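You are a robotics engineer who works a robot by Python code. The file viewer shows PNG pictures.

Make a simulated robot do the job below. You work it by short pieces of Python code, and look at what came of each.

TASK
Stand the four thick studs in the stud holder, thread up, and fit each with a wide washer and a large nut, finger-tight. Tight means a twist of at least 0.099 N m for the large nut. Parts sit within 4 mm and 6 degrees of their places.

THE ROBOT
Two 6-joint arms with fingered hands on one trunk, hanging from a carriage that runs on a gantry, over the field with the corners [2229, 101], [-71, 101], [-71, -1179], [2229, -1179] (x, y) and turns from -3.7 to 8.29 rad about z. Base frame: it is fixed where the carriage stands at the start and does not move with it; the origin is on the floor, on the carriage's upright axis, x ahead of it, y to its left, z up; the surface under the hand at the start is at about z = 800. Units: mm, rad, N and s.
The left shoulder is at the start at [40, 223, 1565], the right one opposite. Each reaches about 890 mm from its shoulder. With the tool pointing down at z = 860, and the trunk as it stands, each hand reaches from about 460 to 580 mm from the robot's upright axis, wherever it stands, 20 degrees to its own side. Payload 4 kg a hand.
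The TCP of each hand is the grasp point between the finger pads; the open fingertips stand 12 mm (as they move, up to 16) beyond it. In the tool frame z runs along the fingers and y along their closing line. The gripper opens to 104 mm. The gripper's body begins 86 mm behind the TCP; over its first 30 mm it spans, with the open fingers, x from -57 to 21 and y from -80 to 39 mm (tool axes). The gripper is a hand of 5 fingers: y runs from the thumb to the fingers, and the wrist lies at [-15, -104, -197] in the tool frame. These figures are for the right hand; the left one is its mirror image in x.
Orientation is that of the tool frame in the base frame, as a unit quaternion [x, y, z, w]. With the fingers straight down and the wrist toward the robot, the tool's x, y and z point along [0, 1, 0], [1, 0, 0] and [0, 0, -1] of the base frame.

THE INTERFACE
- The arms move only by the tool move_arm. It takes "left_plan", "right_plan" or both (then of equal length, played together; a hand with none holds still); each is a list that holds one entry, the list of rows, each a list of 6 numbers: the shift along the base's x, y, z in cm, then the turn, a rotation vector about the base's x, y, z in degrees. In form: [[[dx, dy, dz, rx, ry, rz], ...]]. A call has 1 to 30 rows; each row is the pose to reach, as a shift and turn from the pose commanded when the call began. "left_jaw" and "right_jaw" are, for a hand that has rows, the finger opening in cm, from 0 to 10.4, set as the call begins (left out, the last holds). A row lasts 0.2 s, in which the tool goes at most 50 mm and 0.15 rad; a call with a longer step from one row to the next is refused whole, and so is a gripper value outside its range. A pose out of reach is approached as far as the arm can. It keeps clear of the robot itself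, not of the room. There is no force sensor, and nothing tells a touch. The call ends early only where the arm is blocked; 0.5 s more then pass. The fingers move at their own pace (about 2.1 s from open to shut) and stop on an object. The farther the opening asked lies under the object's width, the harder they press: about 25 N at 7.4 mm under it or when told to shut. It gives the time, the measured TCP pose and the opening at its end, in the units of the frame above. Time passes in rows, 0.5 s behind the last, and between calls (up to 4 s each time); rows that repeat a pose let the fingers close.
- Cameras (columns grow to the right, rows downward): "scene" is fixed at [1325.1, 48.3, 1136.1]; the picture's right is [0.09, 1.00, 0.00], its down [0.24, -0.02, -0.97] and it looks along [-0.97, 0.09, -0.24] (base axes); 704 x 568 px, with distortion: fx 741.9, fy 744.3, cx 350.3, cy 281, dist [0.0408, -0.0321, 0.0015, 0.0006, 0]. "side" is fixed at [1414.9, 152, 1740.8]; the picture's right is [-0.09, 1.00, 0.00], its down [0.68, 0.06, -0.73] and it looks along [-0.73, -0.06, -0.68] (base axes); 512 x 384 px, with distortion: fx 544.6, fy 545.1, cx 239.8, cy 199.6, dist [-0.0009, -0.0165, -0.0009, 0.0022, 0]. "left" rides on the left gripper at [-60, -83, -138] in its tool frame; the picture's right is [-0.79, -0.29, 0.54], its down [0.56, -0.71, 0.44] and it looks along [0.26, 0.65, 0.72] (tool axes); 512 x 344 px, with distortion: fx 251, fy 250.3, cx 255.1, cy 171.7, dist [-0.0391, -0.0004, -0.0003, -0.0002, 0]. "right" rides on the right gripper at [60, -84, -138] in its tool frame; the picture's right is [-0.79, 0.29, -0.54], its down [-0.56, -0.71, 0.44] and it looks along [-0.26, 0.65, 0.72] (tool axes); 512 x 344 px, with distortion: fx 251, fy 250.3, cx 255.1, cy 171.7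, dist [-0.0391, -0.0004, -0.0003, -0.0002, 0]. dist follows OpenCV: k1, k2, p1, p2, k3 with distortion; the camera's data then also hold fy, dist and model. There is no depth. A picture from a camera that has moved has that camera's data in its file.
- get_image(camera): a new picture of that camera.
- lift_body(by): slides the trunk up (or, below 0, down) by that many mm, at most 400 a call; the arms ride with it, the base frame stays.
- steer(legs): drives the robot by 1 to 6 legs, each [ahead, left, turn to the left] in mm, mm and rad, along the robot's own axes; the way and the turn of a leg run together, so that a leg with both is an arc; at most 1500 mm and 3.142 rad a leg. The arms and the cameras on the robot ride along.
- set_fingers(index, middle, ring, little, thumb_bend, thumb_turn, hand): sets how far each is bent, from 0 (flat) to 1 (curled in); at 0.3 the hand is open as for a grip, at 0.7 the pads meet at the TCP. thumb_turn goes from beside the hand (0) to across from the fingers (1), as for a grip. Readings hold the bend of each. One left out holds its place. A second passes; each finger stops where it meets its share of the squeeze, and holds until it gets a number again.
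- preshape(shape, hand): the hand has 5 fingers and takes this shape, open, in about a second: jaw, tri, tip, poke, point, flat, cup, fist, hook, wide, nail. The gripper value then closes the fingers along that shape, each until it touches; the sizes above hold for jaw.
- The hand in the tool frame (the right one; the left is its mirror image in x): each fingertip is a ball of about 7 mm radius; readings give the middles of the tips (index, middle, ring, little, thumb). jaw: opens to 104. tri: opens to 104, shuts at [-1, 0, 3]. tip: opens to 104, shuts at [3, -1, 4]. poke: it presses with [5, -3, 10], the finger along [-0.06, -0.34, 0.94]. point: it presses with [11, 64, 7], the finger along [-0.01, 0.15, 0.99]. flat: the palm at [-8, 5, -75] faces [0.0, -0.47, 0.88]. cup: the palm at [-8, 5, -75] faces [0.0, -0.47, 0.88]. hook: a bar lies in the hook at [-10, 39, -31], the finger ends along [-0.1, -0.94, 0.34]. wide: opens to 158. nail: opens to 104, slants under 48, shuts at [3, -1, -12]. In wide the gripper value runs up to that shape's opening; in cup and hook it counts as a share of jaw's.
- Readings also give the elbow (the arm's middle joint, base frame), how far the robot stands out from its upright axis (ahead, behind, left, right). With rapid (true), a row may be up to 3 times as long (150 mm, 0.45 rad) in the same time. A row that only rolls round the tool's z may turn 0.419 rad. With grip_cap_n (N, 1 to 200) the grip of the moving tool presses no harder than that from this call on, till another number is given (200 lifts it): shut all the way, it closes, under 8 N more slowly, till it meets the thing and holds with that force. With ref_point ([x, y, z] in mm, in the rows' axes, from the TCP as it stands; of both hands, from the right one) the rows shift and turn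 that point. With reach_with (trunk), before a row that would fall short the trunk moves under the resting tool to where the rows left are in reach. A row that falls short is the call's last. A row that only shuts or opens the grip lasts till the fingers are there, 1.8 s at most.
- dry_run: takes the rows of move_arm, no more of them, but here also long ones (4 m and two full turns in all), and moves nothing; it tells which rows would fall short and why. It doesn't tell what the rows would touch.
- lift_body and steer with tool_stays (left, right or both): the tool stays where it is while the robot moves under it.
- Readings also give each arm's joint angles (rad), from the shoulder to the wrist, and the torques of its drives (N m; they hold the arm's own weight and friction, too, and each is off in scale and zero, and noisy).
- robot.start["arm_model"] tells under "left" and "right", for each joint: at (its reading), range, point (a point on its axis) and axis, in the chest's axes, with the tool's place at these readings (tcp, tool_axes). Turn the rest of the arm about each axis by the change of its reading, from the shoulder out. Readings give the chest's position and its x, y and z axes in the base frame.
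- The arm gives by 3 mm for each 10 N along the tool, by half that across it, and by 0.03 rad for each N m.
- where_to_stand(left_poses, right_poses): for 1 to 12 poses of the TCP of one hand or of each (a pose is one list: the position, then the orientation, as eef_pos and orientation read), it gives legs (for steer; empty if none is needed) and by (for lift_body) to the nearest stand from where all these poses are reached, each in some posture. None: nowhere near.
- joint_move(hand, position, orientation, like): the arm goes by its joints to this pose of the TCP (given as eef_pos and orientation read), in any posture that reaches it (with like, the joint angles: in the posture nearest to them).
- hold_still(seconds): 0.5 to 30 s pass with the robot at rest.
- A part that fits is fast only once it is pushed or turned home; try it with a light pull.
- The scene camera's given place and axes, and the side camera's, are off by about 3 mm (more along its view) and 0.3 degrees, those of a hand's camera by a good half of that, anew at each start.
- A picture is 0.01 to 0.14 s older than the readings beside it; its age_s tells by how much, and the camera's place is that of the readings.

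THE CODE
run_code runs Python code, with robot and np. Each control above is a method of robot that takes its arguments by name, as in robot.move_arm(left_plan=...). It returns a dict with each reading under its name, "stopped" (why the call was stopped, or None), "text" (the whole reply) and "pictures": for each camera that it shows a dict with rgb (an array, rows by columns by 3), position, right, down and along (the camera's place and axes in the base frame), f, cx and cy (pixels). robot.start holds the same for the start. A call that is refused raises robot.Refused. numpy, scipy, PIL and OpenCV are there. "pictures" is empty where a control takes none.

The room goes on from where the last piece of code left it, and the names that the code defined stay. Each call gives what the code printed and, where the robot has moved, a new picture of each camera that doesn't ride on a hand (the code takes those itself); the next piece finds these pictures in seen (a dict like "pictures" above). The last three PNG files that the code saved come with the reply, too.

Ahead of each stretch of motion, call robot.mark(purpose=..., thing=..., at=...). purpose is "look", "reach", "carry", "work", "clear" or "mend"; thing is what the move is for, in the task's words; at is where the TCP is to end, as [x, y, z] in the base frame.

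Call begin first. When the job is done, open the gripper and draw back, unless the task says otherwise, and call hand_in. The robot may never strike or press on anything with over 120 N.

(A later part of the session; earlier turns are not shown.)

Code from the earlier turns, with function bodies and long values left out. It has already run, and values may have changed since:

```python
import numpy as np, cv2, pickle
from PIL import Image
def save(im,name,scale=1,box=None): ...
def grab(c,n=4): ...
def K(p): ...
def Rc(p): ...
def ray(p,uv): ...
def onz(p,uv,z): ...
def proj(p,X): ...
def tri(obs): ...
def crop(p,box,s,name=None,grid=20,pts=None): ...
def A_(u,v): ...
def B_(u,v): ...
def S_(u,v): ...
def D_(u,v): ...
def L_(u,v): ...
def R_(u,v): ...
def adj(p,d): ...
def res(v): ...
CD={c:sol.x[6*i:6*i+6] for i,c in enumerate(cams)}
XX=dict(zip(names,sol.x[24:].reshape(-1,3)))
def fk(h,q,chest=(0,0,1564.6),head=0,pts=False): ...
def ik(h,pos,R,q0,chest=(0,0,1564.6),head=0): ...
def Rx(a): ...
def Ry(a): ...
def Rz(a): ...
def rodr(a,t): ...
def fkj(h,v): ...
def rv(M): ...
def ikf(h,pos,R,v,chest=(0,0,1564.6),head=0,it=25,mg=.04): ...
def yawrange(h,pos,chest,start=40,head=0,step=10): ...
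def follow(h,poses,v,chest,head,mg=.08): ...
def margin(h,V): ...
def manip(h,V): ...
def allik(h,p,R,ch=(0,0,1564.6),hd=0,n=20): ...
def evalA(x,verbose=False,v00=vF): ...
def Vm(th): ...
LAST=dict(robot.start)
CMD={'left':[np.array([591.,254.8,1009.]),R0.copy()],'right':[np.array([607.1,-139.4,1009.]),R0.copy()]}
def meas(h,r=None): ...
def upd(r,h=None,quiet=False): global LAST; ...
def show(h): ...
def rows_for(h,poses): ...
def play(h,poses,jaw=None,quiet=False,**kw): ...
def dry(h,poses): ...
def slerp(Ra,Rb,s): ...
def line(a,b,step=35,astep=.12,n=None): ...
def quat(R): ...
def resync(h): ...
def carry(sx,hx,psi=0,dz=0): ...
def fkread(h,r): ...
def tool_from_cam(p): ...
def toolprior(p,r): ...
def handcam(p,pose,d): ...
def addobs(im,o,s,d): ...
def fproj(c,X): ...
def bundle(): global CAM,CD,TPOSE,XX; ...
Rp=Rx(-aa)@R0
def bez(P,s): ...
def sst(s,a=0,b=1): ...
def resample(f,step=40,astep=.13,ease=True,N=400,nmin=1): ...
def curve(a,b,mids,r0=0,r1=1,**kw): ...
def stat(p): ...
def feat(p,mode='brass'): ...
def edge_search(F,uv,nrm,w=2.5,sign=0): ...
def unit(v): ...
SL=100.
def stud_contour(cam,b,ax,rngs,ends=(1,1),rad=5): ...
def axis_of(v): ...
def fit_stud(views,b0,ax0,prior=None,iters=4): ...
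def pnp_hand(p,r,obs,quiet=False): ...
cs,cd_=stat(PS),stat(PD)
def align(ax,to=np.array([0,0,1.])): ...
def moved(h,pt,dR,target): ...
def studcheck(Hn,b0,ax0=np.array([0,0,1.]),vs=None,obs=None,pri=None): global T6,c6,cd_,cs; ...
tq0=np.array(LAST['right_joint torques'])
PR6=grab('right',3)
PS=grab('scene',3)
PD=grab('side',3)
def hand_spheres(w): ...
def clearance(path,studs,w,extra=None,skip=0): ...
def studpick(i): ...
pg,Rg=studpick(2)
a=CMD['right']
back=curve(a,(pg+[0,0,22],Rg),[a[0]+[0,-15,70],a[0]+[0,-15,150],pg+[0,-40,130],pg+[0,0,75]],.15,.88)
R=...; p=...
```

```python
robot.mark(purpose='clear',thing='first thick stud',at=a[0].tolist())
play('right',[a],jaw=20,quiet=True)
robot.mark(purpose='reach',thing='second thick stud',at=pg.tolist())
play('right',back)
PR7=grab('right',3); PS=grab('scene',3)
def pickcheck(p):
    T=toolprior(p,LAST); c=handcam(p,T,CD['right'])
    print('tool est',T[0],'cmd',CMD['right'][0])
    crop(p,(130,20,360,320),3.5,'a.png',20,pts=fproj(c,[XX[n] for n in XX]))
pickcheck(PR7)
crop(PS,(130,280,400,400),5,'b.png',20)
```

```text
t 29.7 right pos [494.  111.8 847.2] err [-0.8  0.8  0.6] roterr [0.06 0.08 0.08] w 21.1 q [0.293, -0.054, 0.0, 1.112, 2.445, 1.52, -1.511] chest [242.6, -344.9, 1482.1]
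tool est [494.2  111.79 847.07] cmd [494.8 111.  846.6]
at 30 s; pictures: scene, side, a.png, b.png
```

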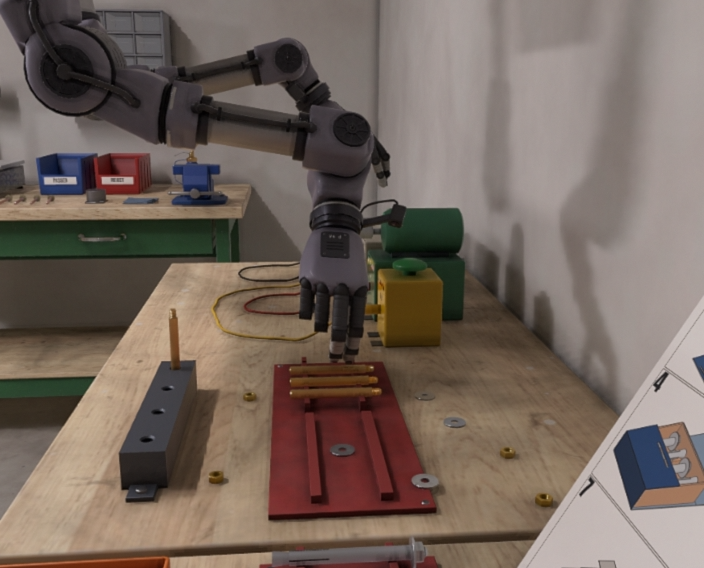

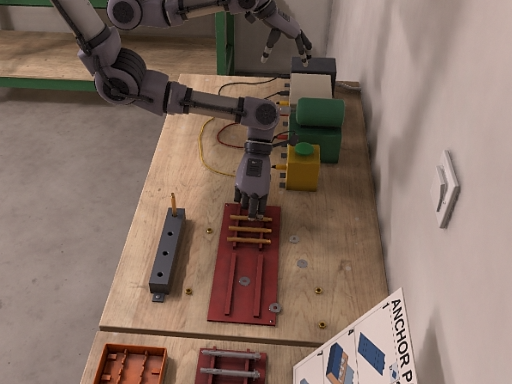

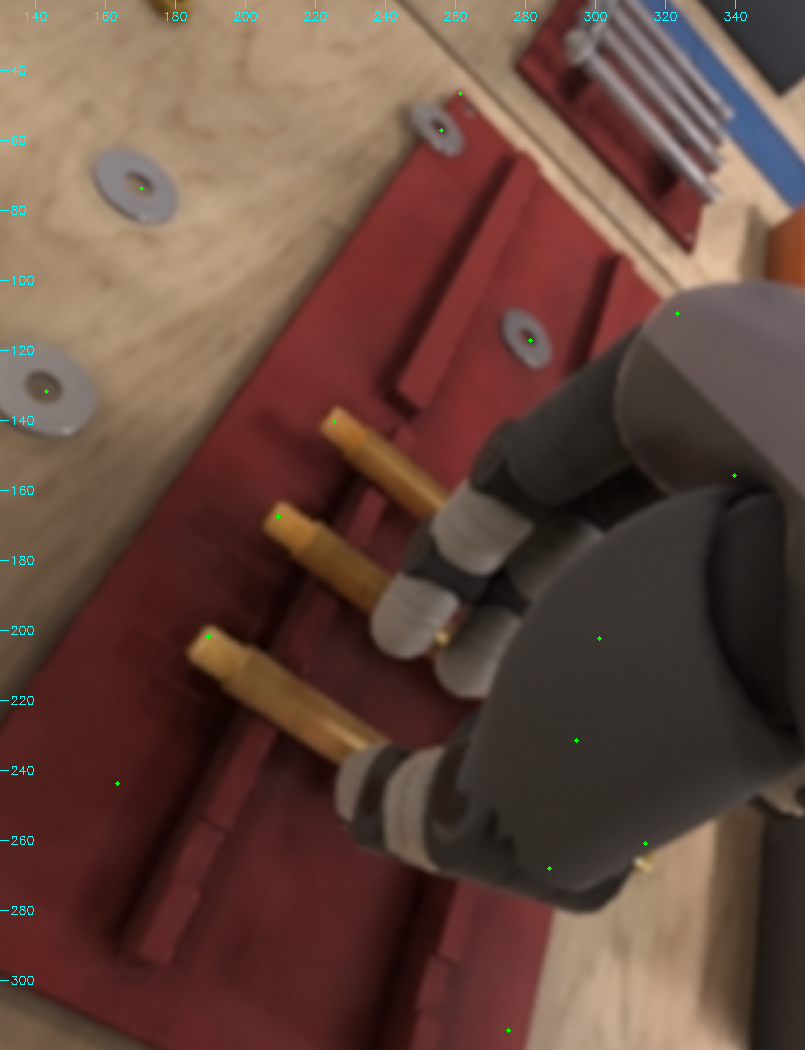

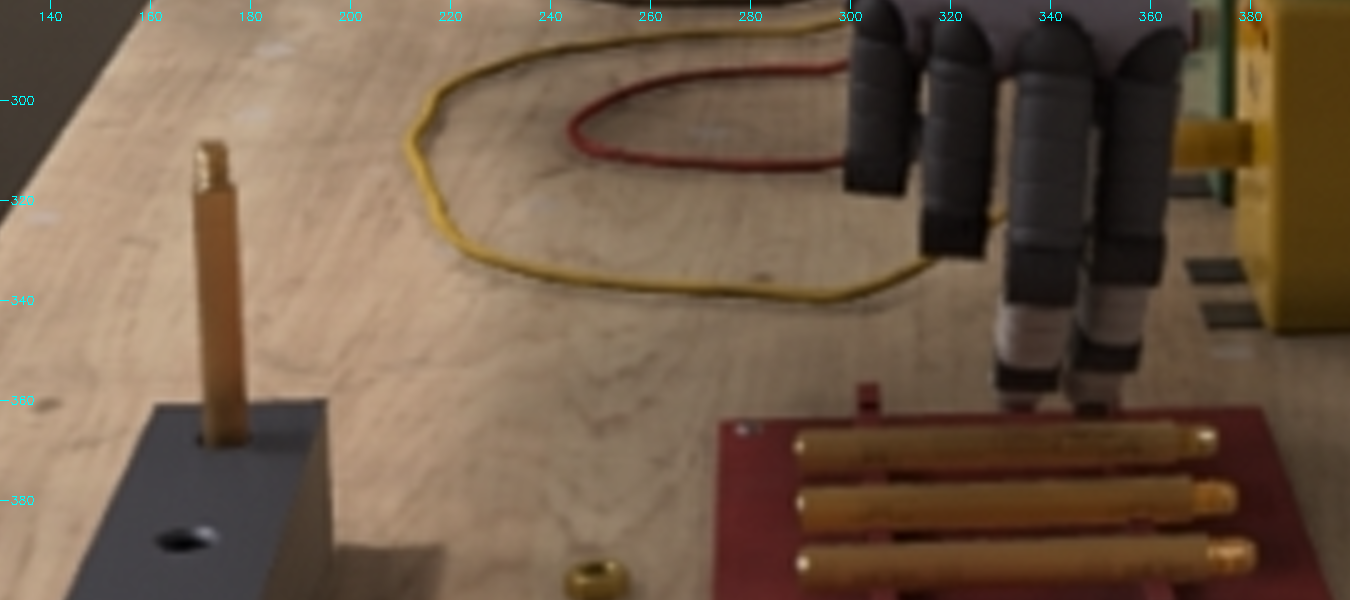

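```python
BT=np.array([-60.5,-2.5,12.]); AT=unit(np.array([.99,.05,-.14]))
def carry_to(i,psi,zb=11):
    Rh=Rz(psi)@Rx(90)@Rp; Rh=align(Rh@AT)@Rh
    ph=XX['H%d'%i]+[0,0,zb]-Rh@BT; a=CMD['right']
    path=curve(a,(ph,Rh),[a[0]+[0,0,70],a[0]+[0,0,115],ph+[-5,50,55],ph+[0,0,35]],.12,.88)
    ex=np.array([np.r_[BT+AT*s,5] for s in (0,20,40,80,100)])
    cl=clearance(path,[XX['H%d'%k] for k in range(1,i)],8,ex)
    return path,cl
play('right',[(pg+[.3,0,12],Rg),(pg+[.3,0,4],Rg),(pg+[.3,0,0],Rg)],quiet=True)
play('right',[CMD['right']],jaw=0)
path,cl=carry_to(2,5); txt=dry('right',path).split('\n')[0]; print(cl,txt)
if 3.5<LAST['right_gripper_width']<9 and min(cl)>12 and txt.startswith('every'):
    robot.mark(purpose='carry',thing='second thick stud',at=(path[-1][0]-[0,0,42]).tolist())
    play('right',path)
    PR6=grab('right',3); PS=grab('scene',3); PD=grab('side',3)
    VS=[('s',[(4,36),(76,86),(92,98)],(1,1)),('d',[(4,20)],(1,0)),('h',[(70,86),(92,98)],(0,1))]
    b,ax=studcheck('H2',XX['H2']+[0,0,11],vs=VS)
```

```text
t 32.4 right pos [495.4 110.7 824.6] err [ 0.3 -0.3  0. ] roterr [0.06 0.08 0.08] w 3.8 q [0.33, -0.049, 0.0, 0.983, 2.445, 1.449, -1.454] chest [242.6, -344.9, 1482.1]
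[122, 117, 107, 98, 89, 77, 64, 53, 42, 34, 30, 30, 33, 26, 25, 27, 26] every row is in reach
t 36.3 right pos [574.3 -83.3 909.7] err [0.61 0.29 0.49] roterr [ 0.12 -0.44  0.22] w 3.9 q [-0.578, -0.049, 0.0, 1.415, 0.756, 0.829, 0.871] chest [242.6, -344.9, 1482.1]
base [573.6  -77.02 847.2 ] off [-0.37  3.12 10.62] [ 1.12 -1.63] top [575.55 -79.87 947.14] in tool [-60.28  -3.91  15.21] [ 0.98  0.07 -0.17]
at 36 s; pictures: scene, side, a.png
```

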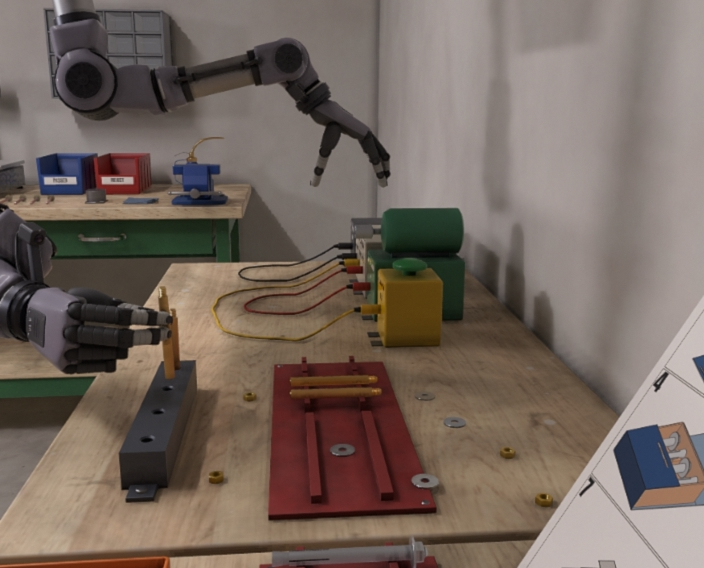

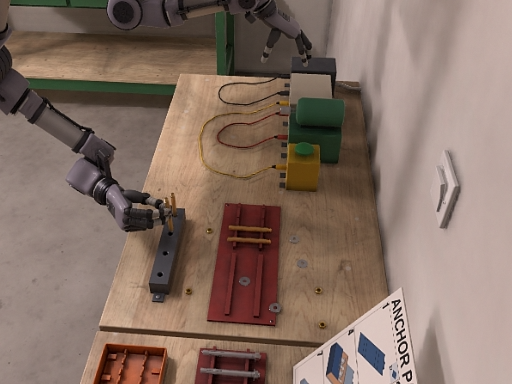

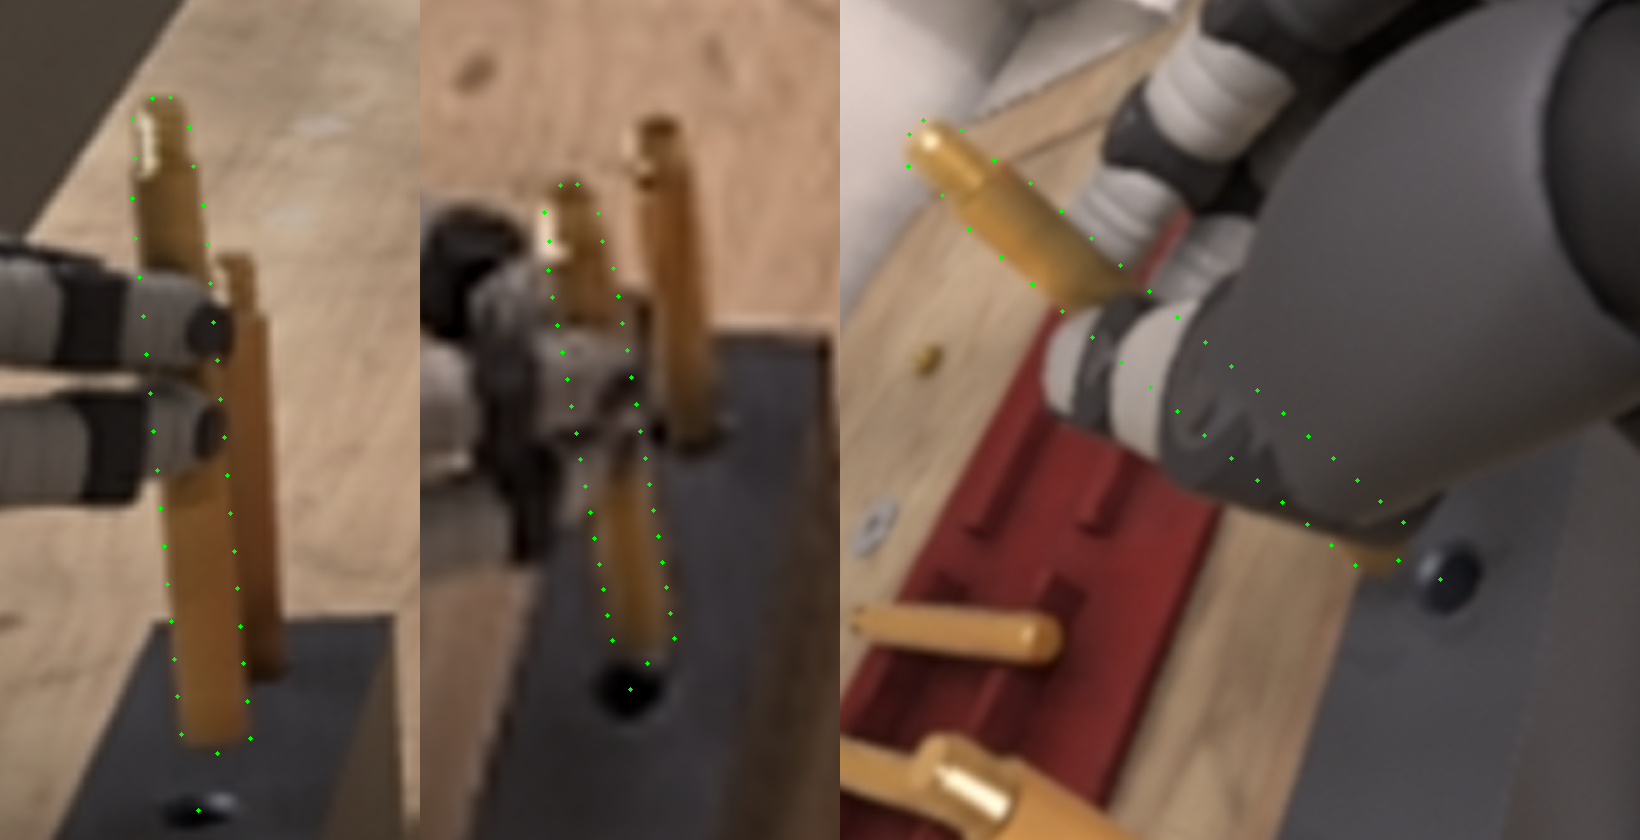

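```python
SL=99.5
b,ax=studcheck('H2',b,ax,vs=VS,obs=[(XX['H2'],np.array([311.8,275.4]))])
print(T6[0])
crop(c6,(270,240,340,300),14,'b.png',10,pts=np.vstack([stud_contour(c6,b,ax,[(0,30)])[0],fproj(c6,XX['H2'])]))
```

```text
base [573.11 -77.12 847.58] off [-0.85  3.02 11.01] [ 0.78 -1.65] top [574.46 -79.99 947.03] in tool [-60.52  -3.99  14.31] [ 0.98  0.07 -0.17]
[574.09 -82.9  909.63]
at 36 s; pictures: a.png, b.png
```

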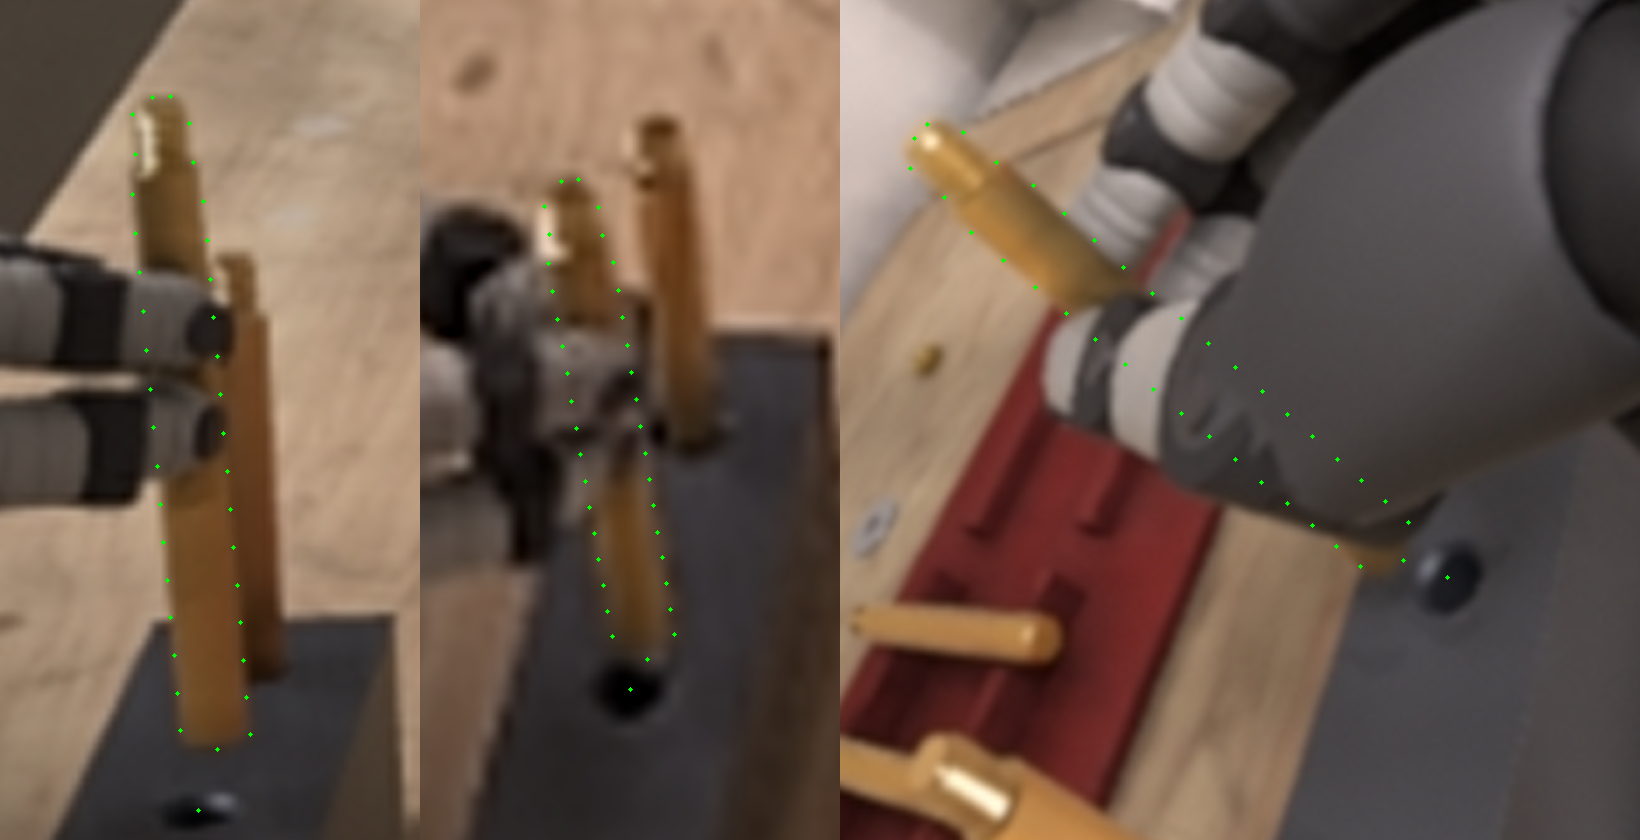

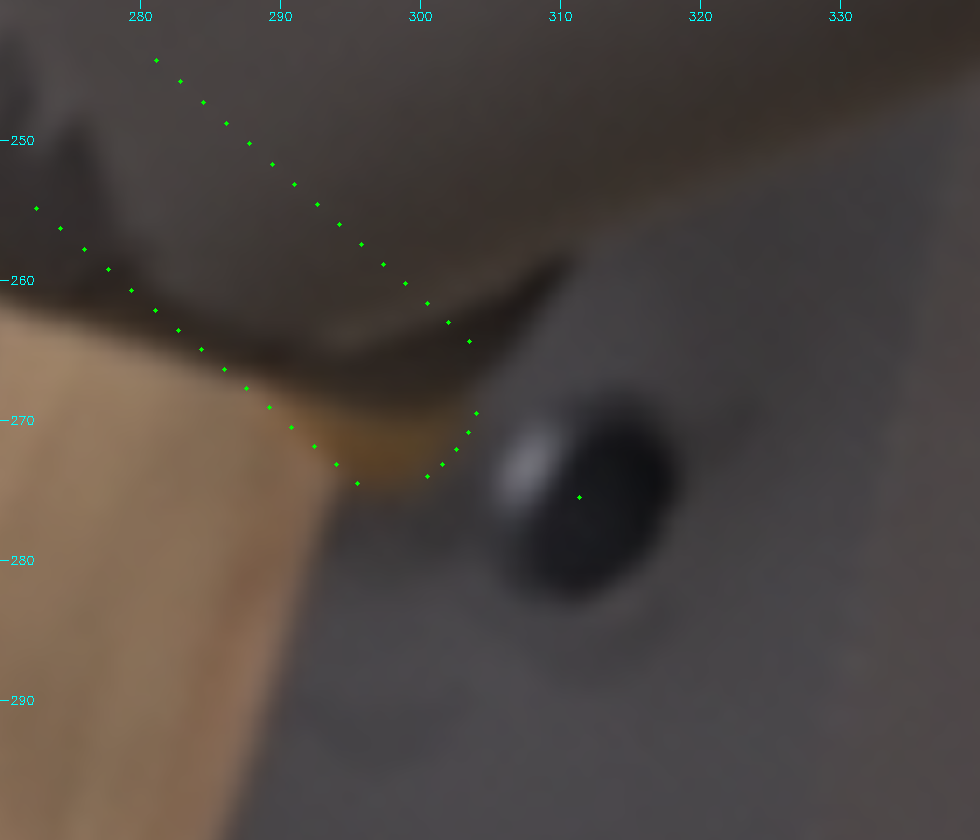

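```python
def insert(i,b,ax,depth=32):
    H=XX['H%d'%i]; dR=align(ax)
    P=[moved('right',b,dR,H+[0,0,z]) for z in (7,3.5,1.5,-1,-4,-10,-18,-25,-29,-depth)]
    tq0=np.array(LAST['right_joint torques'])
    play('right',P); print(np.array(LAST['right_joint torques'])-tq0)
    global PR6,PS,PD
    PR6=grab('right',3); PS=grab('scene',3); PD=grab('side',3)
    return studcheck('H%d'%i,H+[0,0,-30],vs=[('s',[(76,86),(92,98)],(0,1)),('d',[(80,86)],(0,1)),('h',[(70,86),(92,98)],(0,1))],pri=lambda b,ax:(b+ax*30-H)[:2]/.5)
b,ax=insert(2,b,ax)
```

```text
t 38.7 right pos [573.9 -85.2 869.1] err [ 0.19 -0.37  2.73] roterr [ 0.03 -0.4  -0.17] w 3.8 q [-0.468, -0.049, 0.0, 1.171, 0.707, 0.923, 0.942] chest [242.6, -344.8, 1482.2]
[ 0.72  0.72  0.1  -2.39  0.43 -0.56 -0.12]
base [573.08 -80.8  806.96] off [ -0.89  -0.66 -29.62] [1.31 1.07] top [575.36 -78.95 906.41] in tool [-59.86  -5.02  14.16] [ 0.98  0.09 -0.15]
at 39 s; pictures: scene, side, a.png
```

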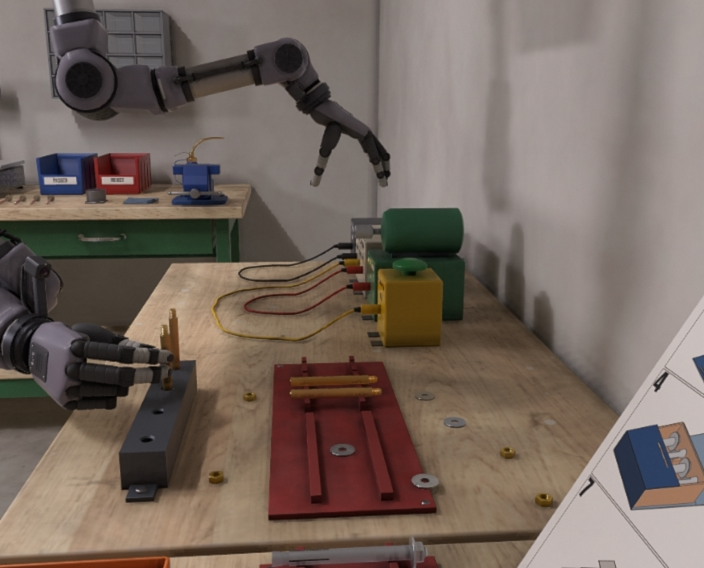

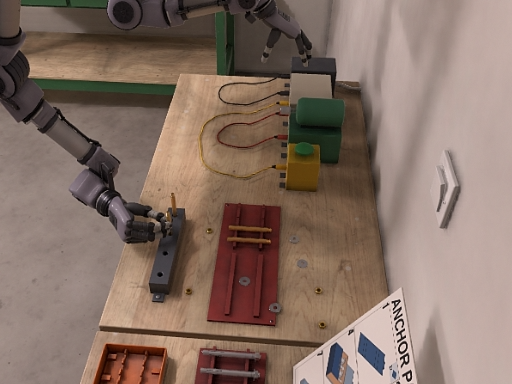

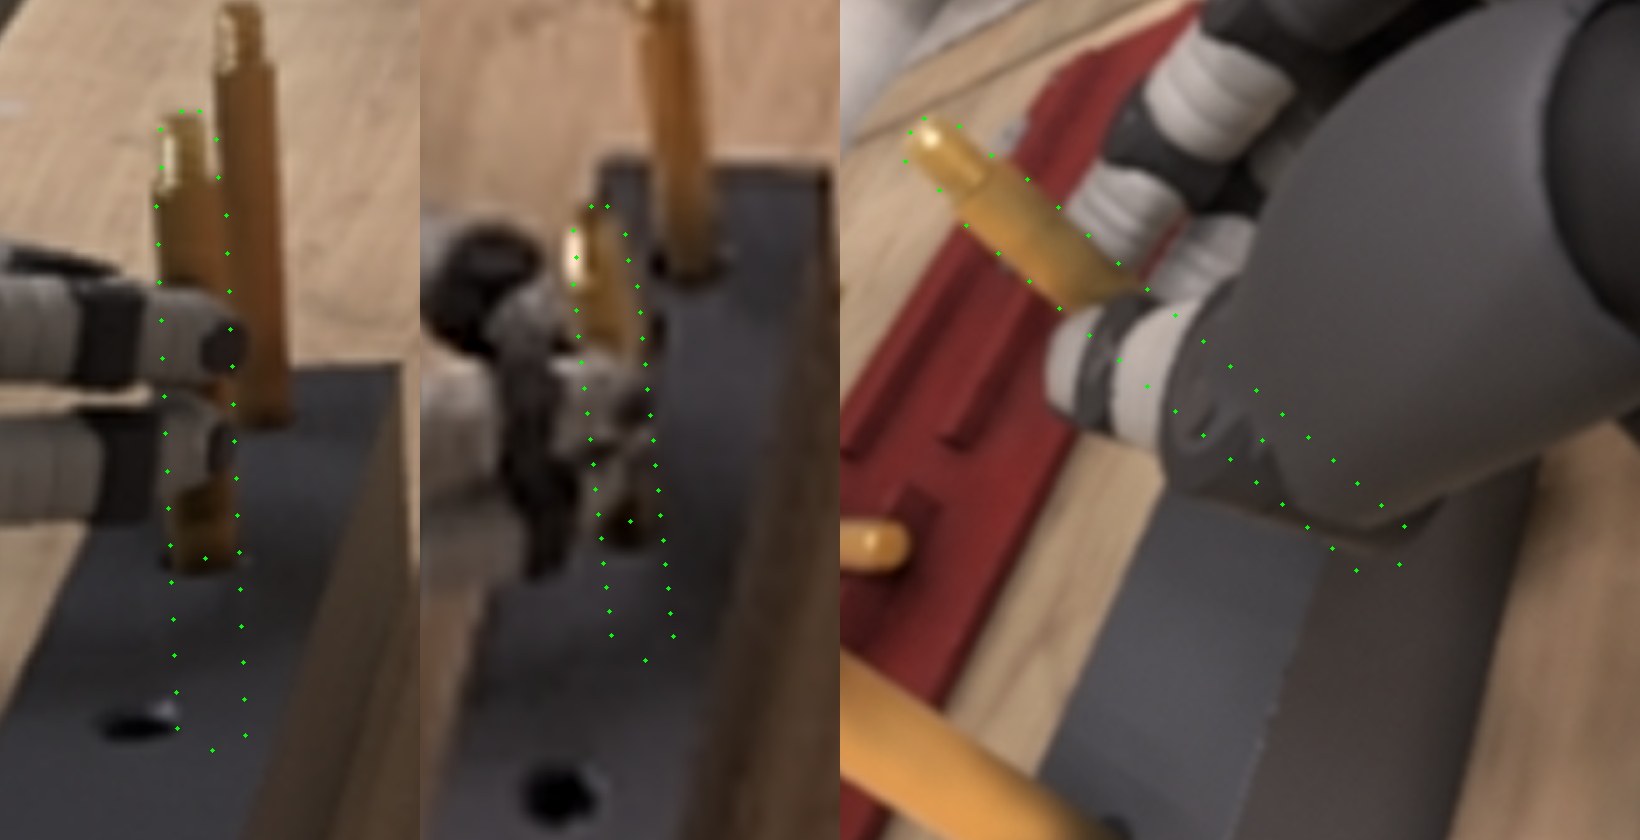

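```python
BT=np.array([-60.5,-3.3,13.3]); AT=unit(np.array([.985,.06,-.155]))
def next_stud(i,psi,word,prev):
    global b,ax,PR6,PS,PD
    pg,Rg=studpick(i); pg=pg+[.3,0,-.3]; a=CMD['right']
    back=curve(a,(pg+[0,0,16],Rg),[a[0]+[0,-15,70],a[0]+[0,-15,150],pg+[0,-30,130],pg+[0,0,85]],.15,.86)+[(pg+[0,0,6],Rg),(pg,Rg)]
    cl=clearance(back,[XX['H%d'%k] for k in range(1,i)],22); txt=dry('right',back).split('\n')[0]; print(cl,txt)
    assert min(cl[2:])>12 and txt.startswith('every')
    robot.mark(purpose='clear',thing=prev+' thick stud',at=a[0].tolist())
    play('right',[a],jaw=20,quiet=True)
    robot.mark(purpose='reach',thing=word+' thick stud',at=pg.tolist())
    play('right',back)
    play('right',[CMD['right']],jaw=0)
    path,cl=carry_to(i,psi); txt=dry('right',path).split('\n')[0]; print(cl,txt)
    assert 3<LAST['right_gripper_width']<9 and min(cl)>12 and txt.startswith('every')
    robot.mark(purpose='carry',thing=word+' thick stud',at=(path[-1][0]-[0,0,42]).tolist())
    play('right',path)
    PR6=grab('right',3); PS=grab('scene',3); PD=grab('side',3)
    b,ax=studcheck('H%d'%i,XX['H%d'%i]+[0,0,11],vs=VS)
    crop(c6,(270,240,340,300),14,'b.png',10,pts=np.vstack([stud_contour(c6,b,ax,[(0,30)])[0],fproj(c6,XX['H%d'%i])]))
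next_stud(3,5,'third','second')
```

```text
[4, 5, 17, 24, 27, 29, 32, 36, 43, 52, 63, 74, 87, 100, 114, 126, 131, 131, 131, 131] every row is in reach
t 44.7 right pos [529.8 112.4 825.6] err [-0.63  1.4   1.3 ] roterr [-0.19 -0.15  0.25] w 23.1 q [0.323, 0.016, 0.0, 0.998, 2.499, 1.433, -1.487] chest [242.6, -344.8, 1482.2]
t 46.0 right pos [530.6 111.6 825. ] err [0.17 0.6  0.7 ] roterr [-0.19  0.01  0.24] w 8.4 q [0.319, 0.017, 0.0, 1.0, 2.503, 1.429, -1.487] chest [242.7, -344.8, 1482.1]
[121, 117, 109, 101, 89, 76, 63, 50, 38, 29, 24, 25, 31, 26, 25, 27, 26] every row is in reach
t 50.0 right pos [634.3 -84.3 908.5] err [ 0.5  -0.31 -0.73] roterr [-0.11 -0.23  0.17] w 2.9 q [-0.581, 0.093, 0.0, 1.426, 0.906, 0.801, 0.853] chest [242.5, -344.9, 1482.1]
base [630.53 -81.13 846.77] off [-3.35 -0.9  10.46] [1.48 2.05] top [633.1  -77.58 946.17] in tool [-60.64  -7.21  12.91] [ 0.99  0.09 -0.12]
at 50 s; pictures: scene, side, a.png, b.png
```

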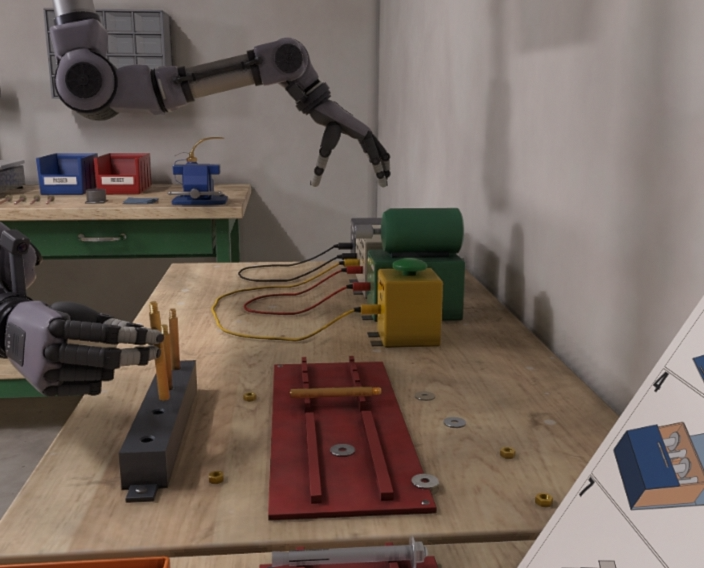

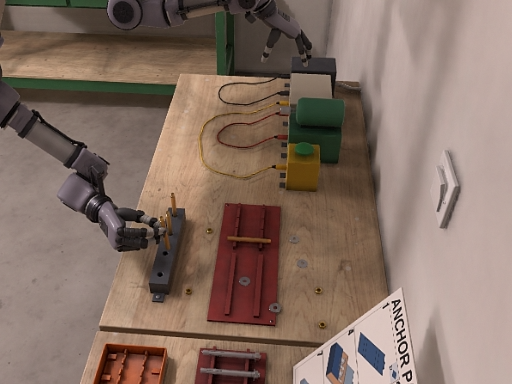

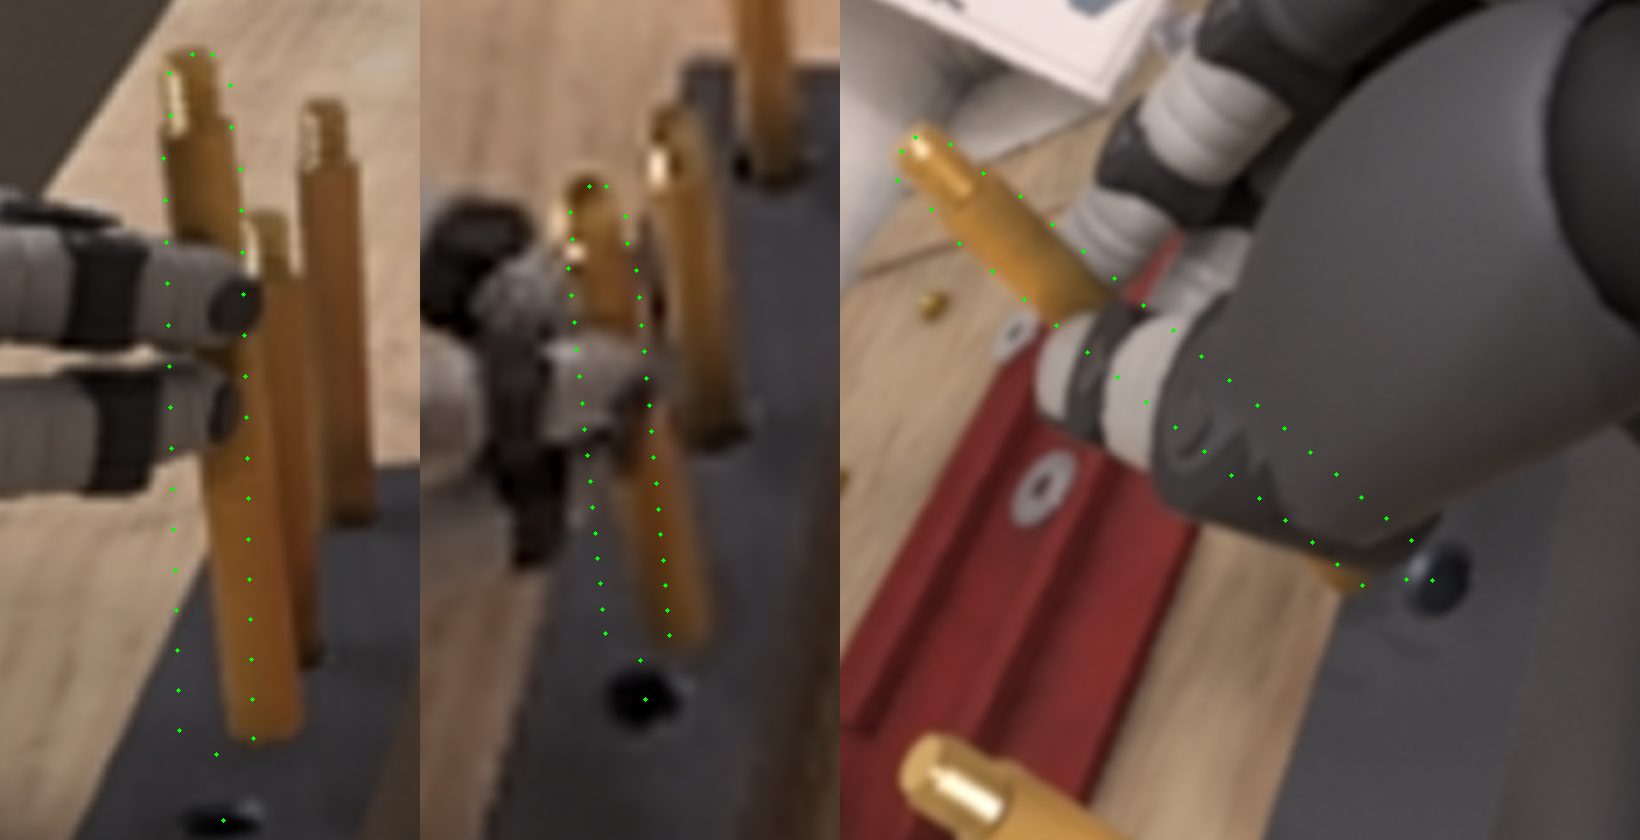

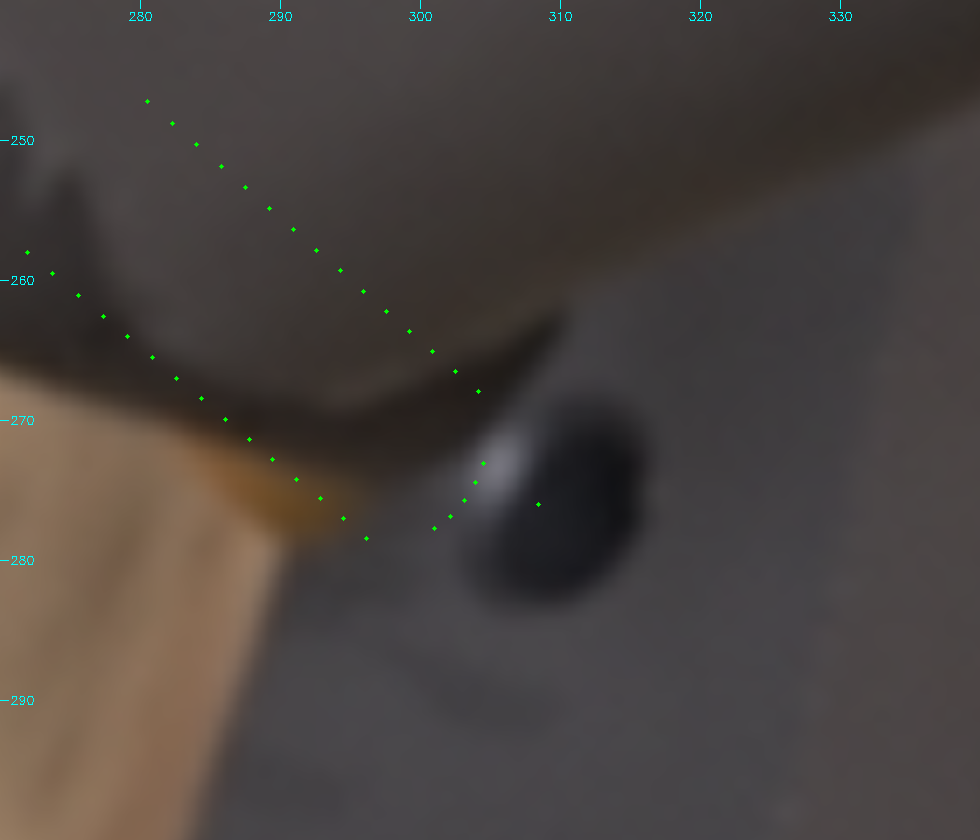

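```python
b,ax=studcheck('H3',XX['H3']+[-3,5.8,12],unit(np.array([.02,-.07,1])),vs=VS,obs=[(XX['H3'],np.array([309.4,275.9]))])
crop(c6,(270,240,340,300),14,'b.png',10,pts=np.vstack([stud_contour(c6,b,ax,[(0,30)])[0],fproj(c6,XX['H3'])]))
print(LAST['right_fingertips'])
```

```text
base [628.74 -74.49 847.81] off [-5.14  5.74 11.5 ] [ 2.46 -2.67] top [633.02 -79.12 947.11] in tool [-58.83  -8.17  19.03] [ 0.97  0.1  -0.21]
[[5.7, 7.8, 4.4], [-10.1, 4.4, 1.3], [-26.8, -4.4, -65.6], [-43.7, -7.2, -71.3], [1.2, -10.3, 2.7]]
at 50 s; pictures: a.png, b.png
```

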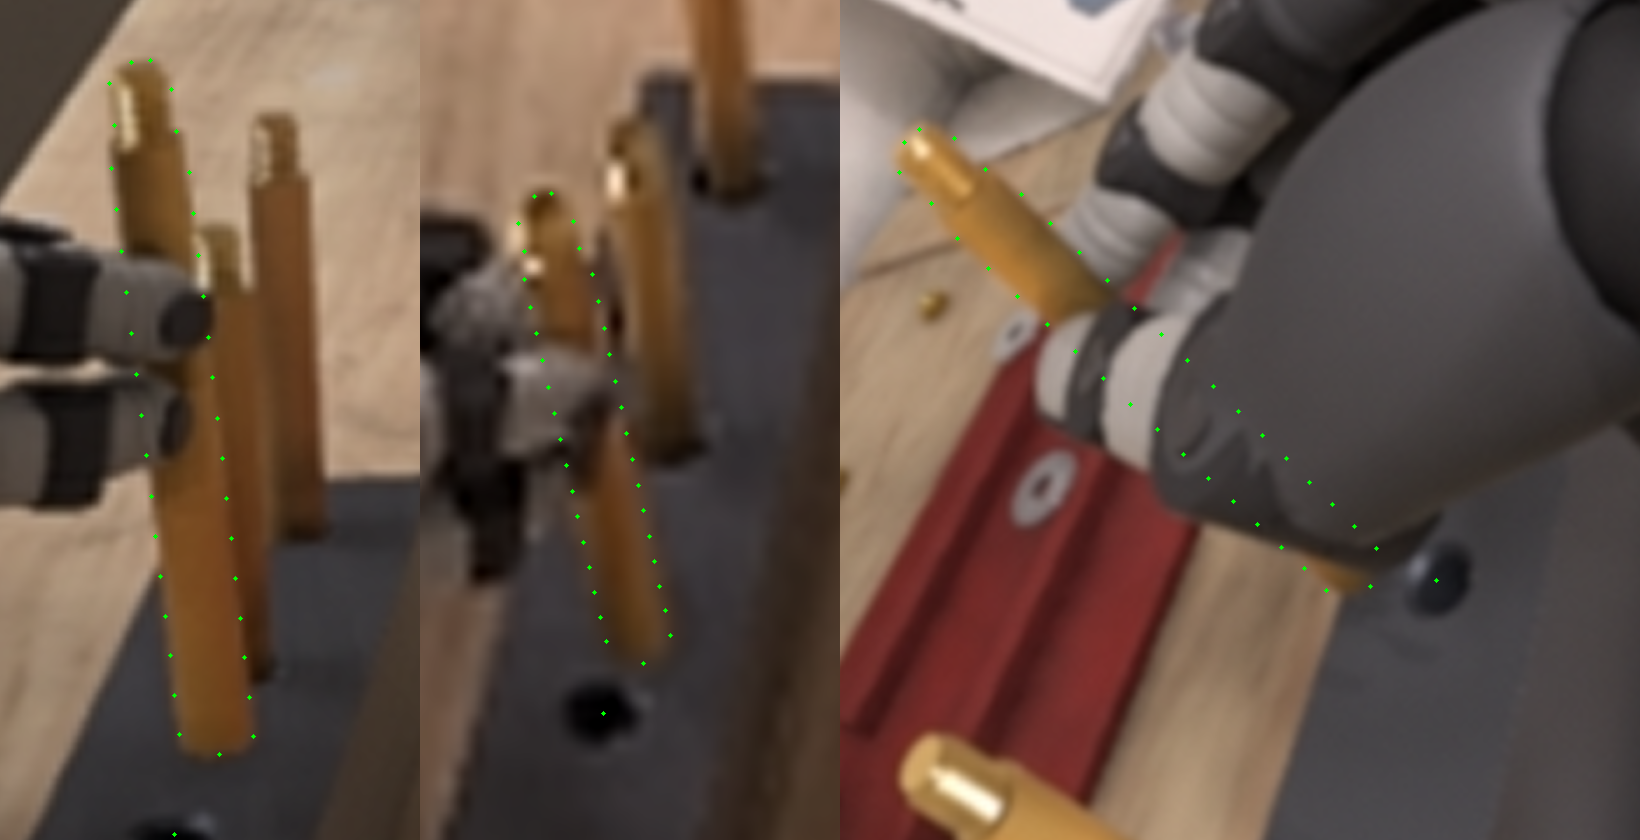

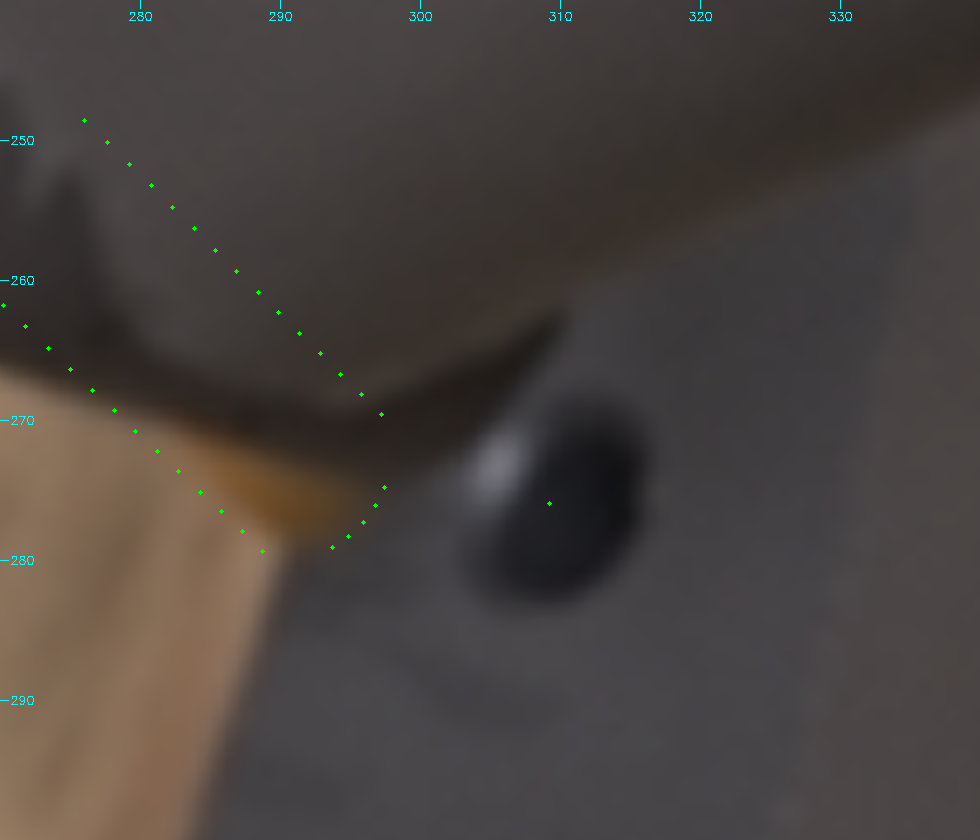

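```python
b=b+[.6,0,0]
g=moved('right',b,align(ax),XX['H3']+[0,0,4])
play('right',line(CMD['right'],g,n=3))
PR6=grab('right',3); PS=grab('scene',3); PD=grab('side',3)
b,ax=studcheck('H3',XX['H3']+[0,0,4],vs=VS)
crop(c6,(270,240,340,300),14,'b.png',10,pts=np.vstack([stud_contour(c6,b,ax,[(0,30)])[0],fproj(c6,XX['H3'])]))
```

```text
t 50.8 right pos [636.9 -88.  902.8] err [ 1.22 -1.14  0.56] roterr [ 0.08 -0.14 -0.13] w 2.9 q [-0.583, 0.098, 0.0, 1.421, 0.922, 0.798, 0.794] chest [242.6, -344.8, 1482.1]
base [639.45 -77.8  841.08] off [5.57 2.43 4.77] [-3.89 -2.27] top [632.7  -81.74 940.27] in tool [-58.84  -2.64  21.81] [ 0.97  0.03 -0.24]
at 51 s; pictures: scene, side, a.png, b.png
```

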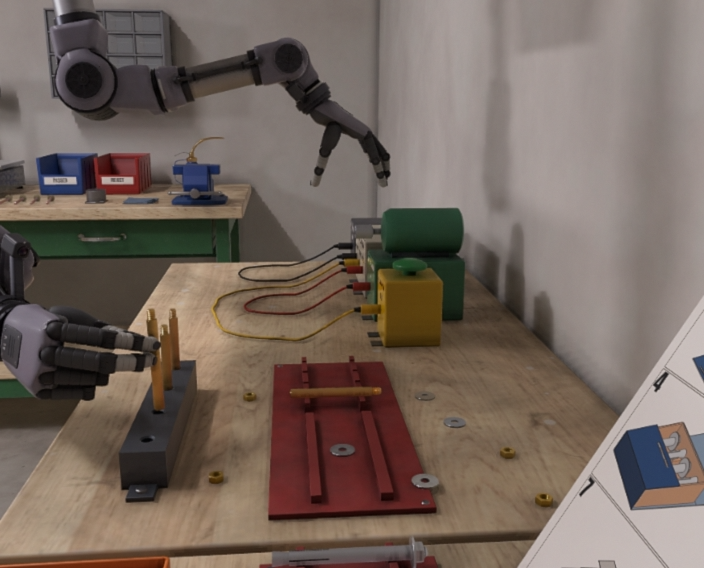

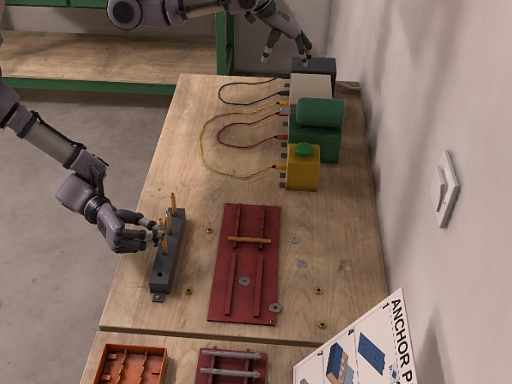

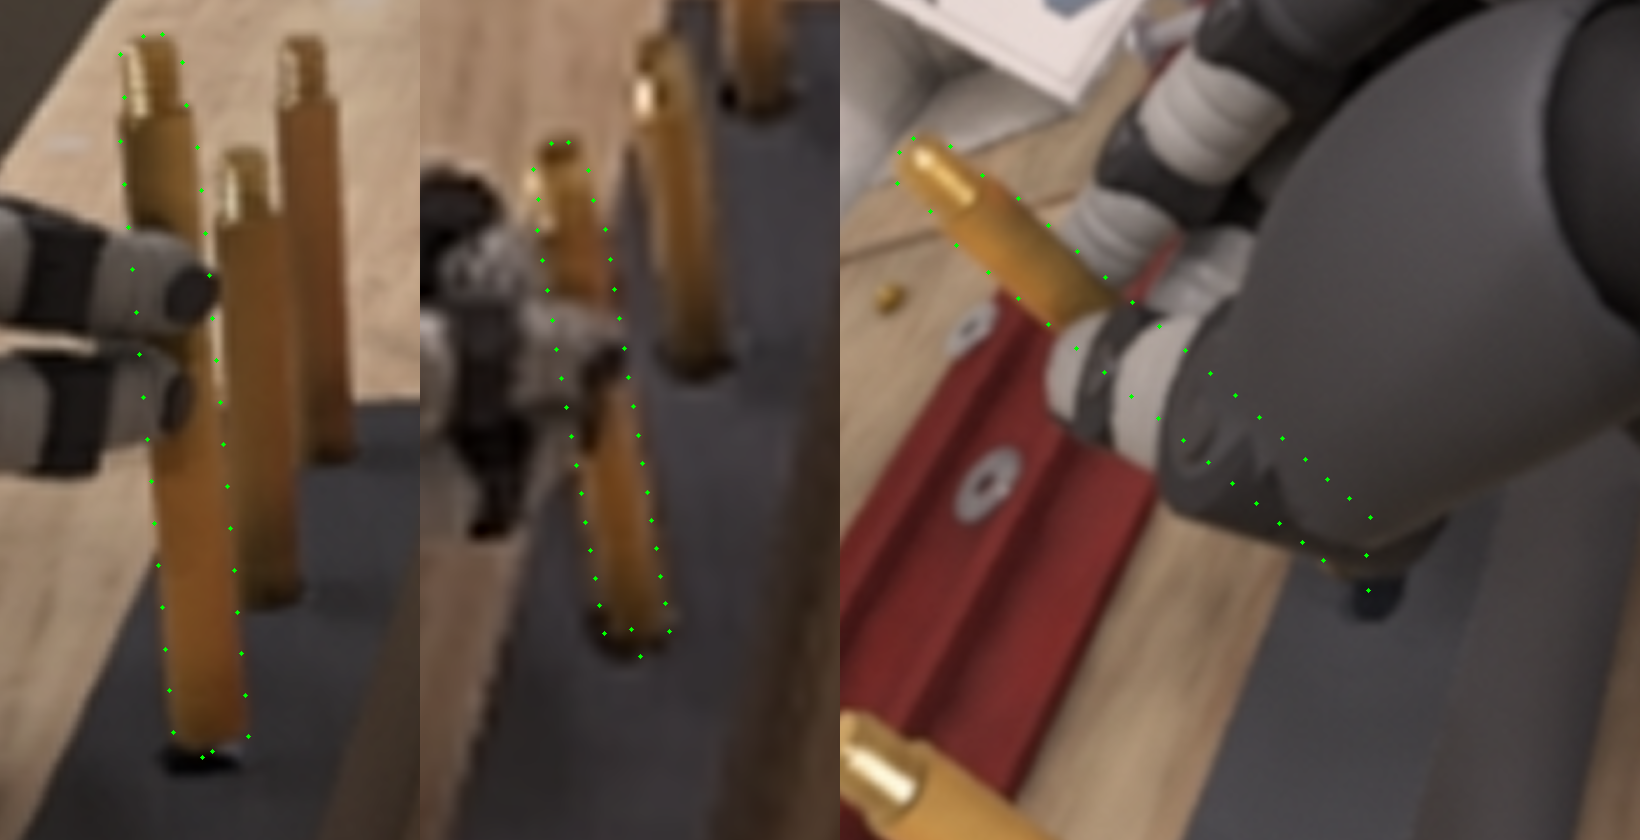

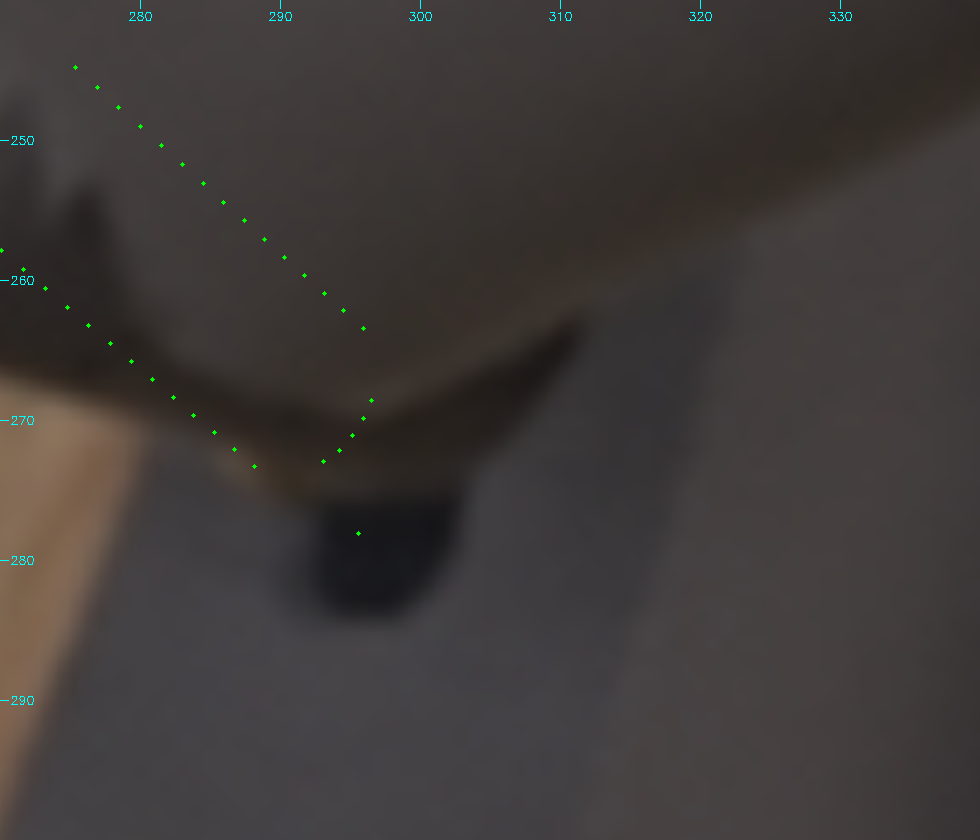

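```python
VS2=[('s',[(4,36),(76,86),(92,98)],(1,1)),('d',[(8,30)],(0,1)),('h',[(70,86),(92,98)],(0,1))]
def sliver(pts,sg=.5):
    def f(b,ax):
        u,n=stud_contour(c6,b,ax,[(0,4)],(0,0)); k=np.argmax(n[:2,1]); return np.array([(np.array(q)-u[k])@n[k]/sg*3 for q in pts])
    return f
b,ax=studcheck('H3',b+[-2,0,0],ax,vs=VS2,obs=[(XX['H3'],np.array([296.3,277.8]))],pri=sliver([(286.8,274.0),(289,276.0)]))
q=dict(c6); q['rgb']=np.clip(c6['rgb'].astype(float)*2.5,0,255).astype(np.uint8)
crop(q,(270,255,320,295),20,'b.png',5,pts=np.vstack([stud_contour(c6,b,ax,[(0,30)])[0],fproj(c6,XX['H3'])]))
print(LAST['right_fingertips'])
```

```text
base [637.65 -78.1  840.18] off [3.77 2.13 3.87] [-3.13 -2.26] top [632.22 -82.03 939.45] in tool [-59.83  -4.31  21.51] [ 0.97  0.04 -0.24]
[[5.7, 7.8, 4.4], [-9.7, 4.2, 2.9], [-26.8, -4.4, -65.6], [-43.7, -7.2, -71.3], [-0.8, -9.9, 1.9]]
at 51 s; pictures: a.png, b.png
```

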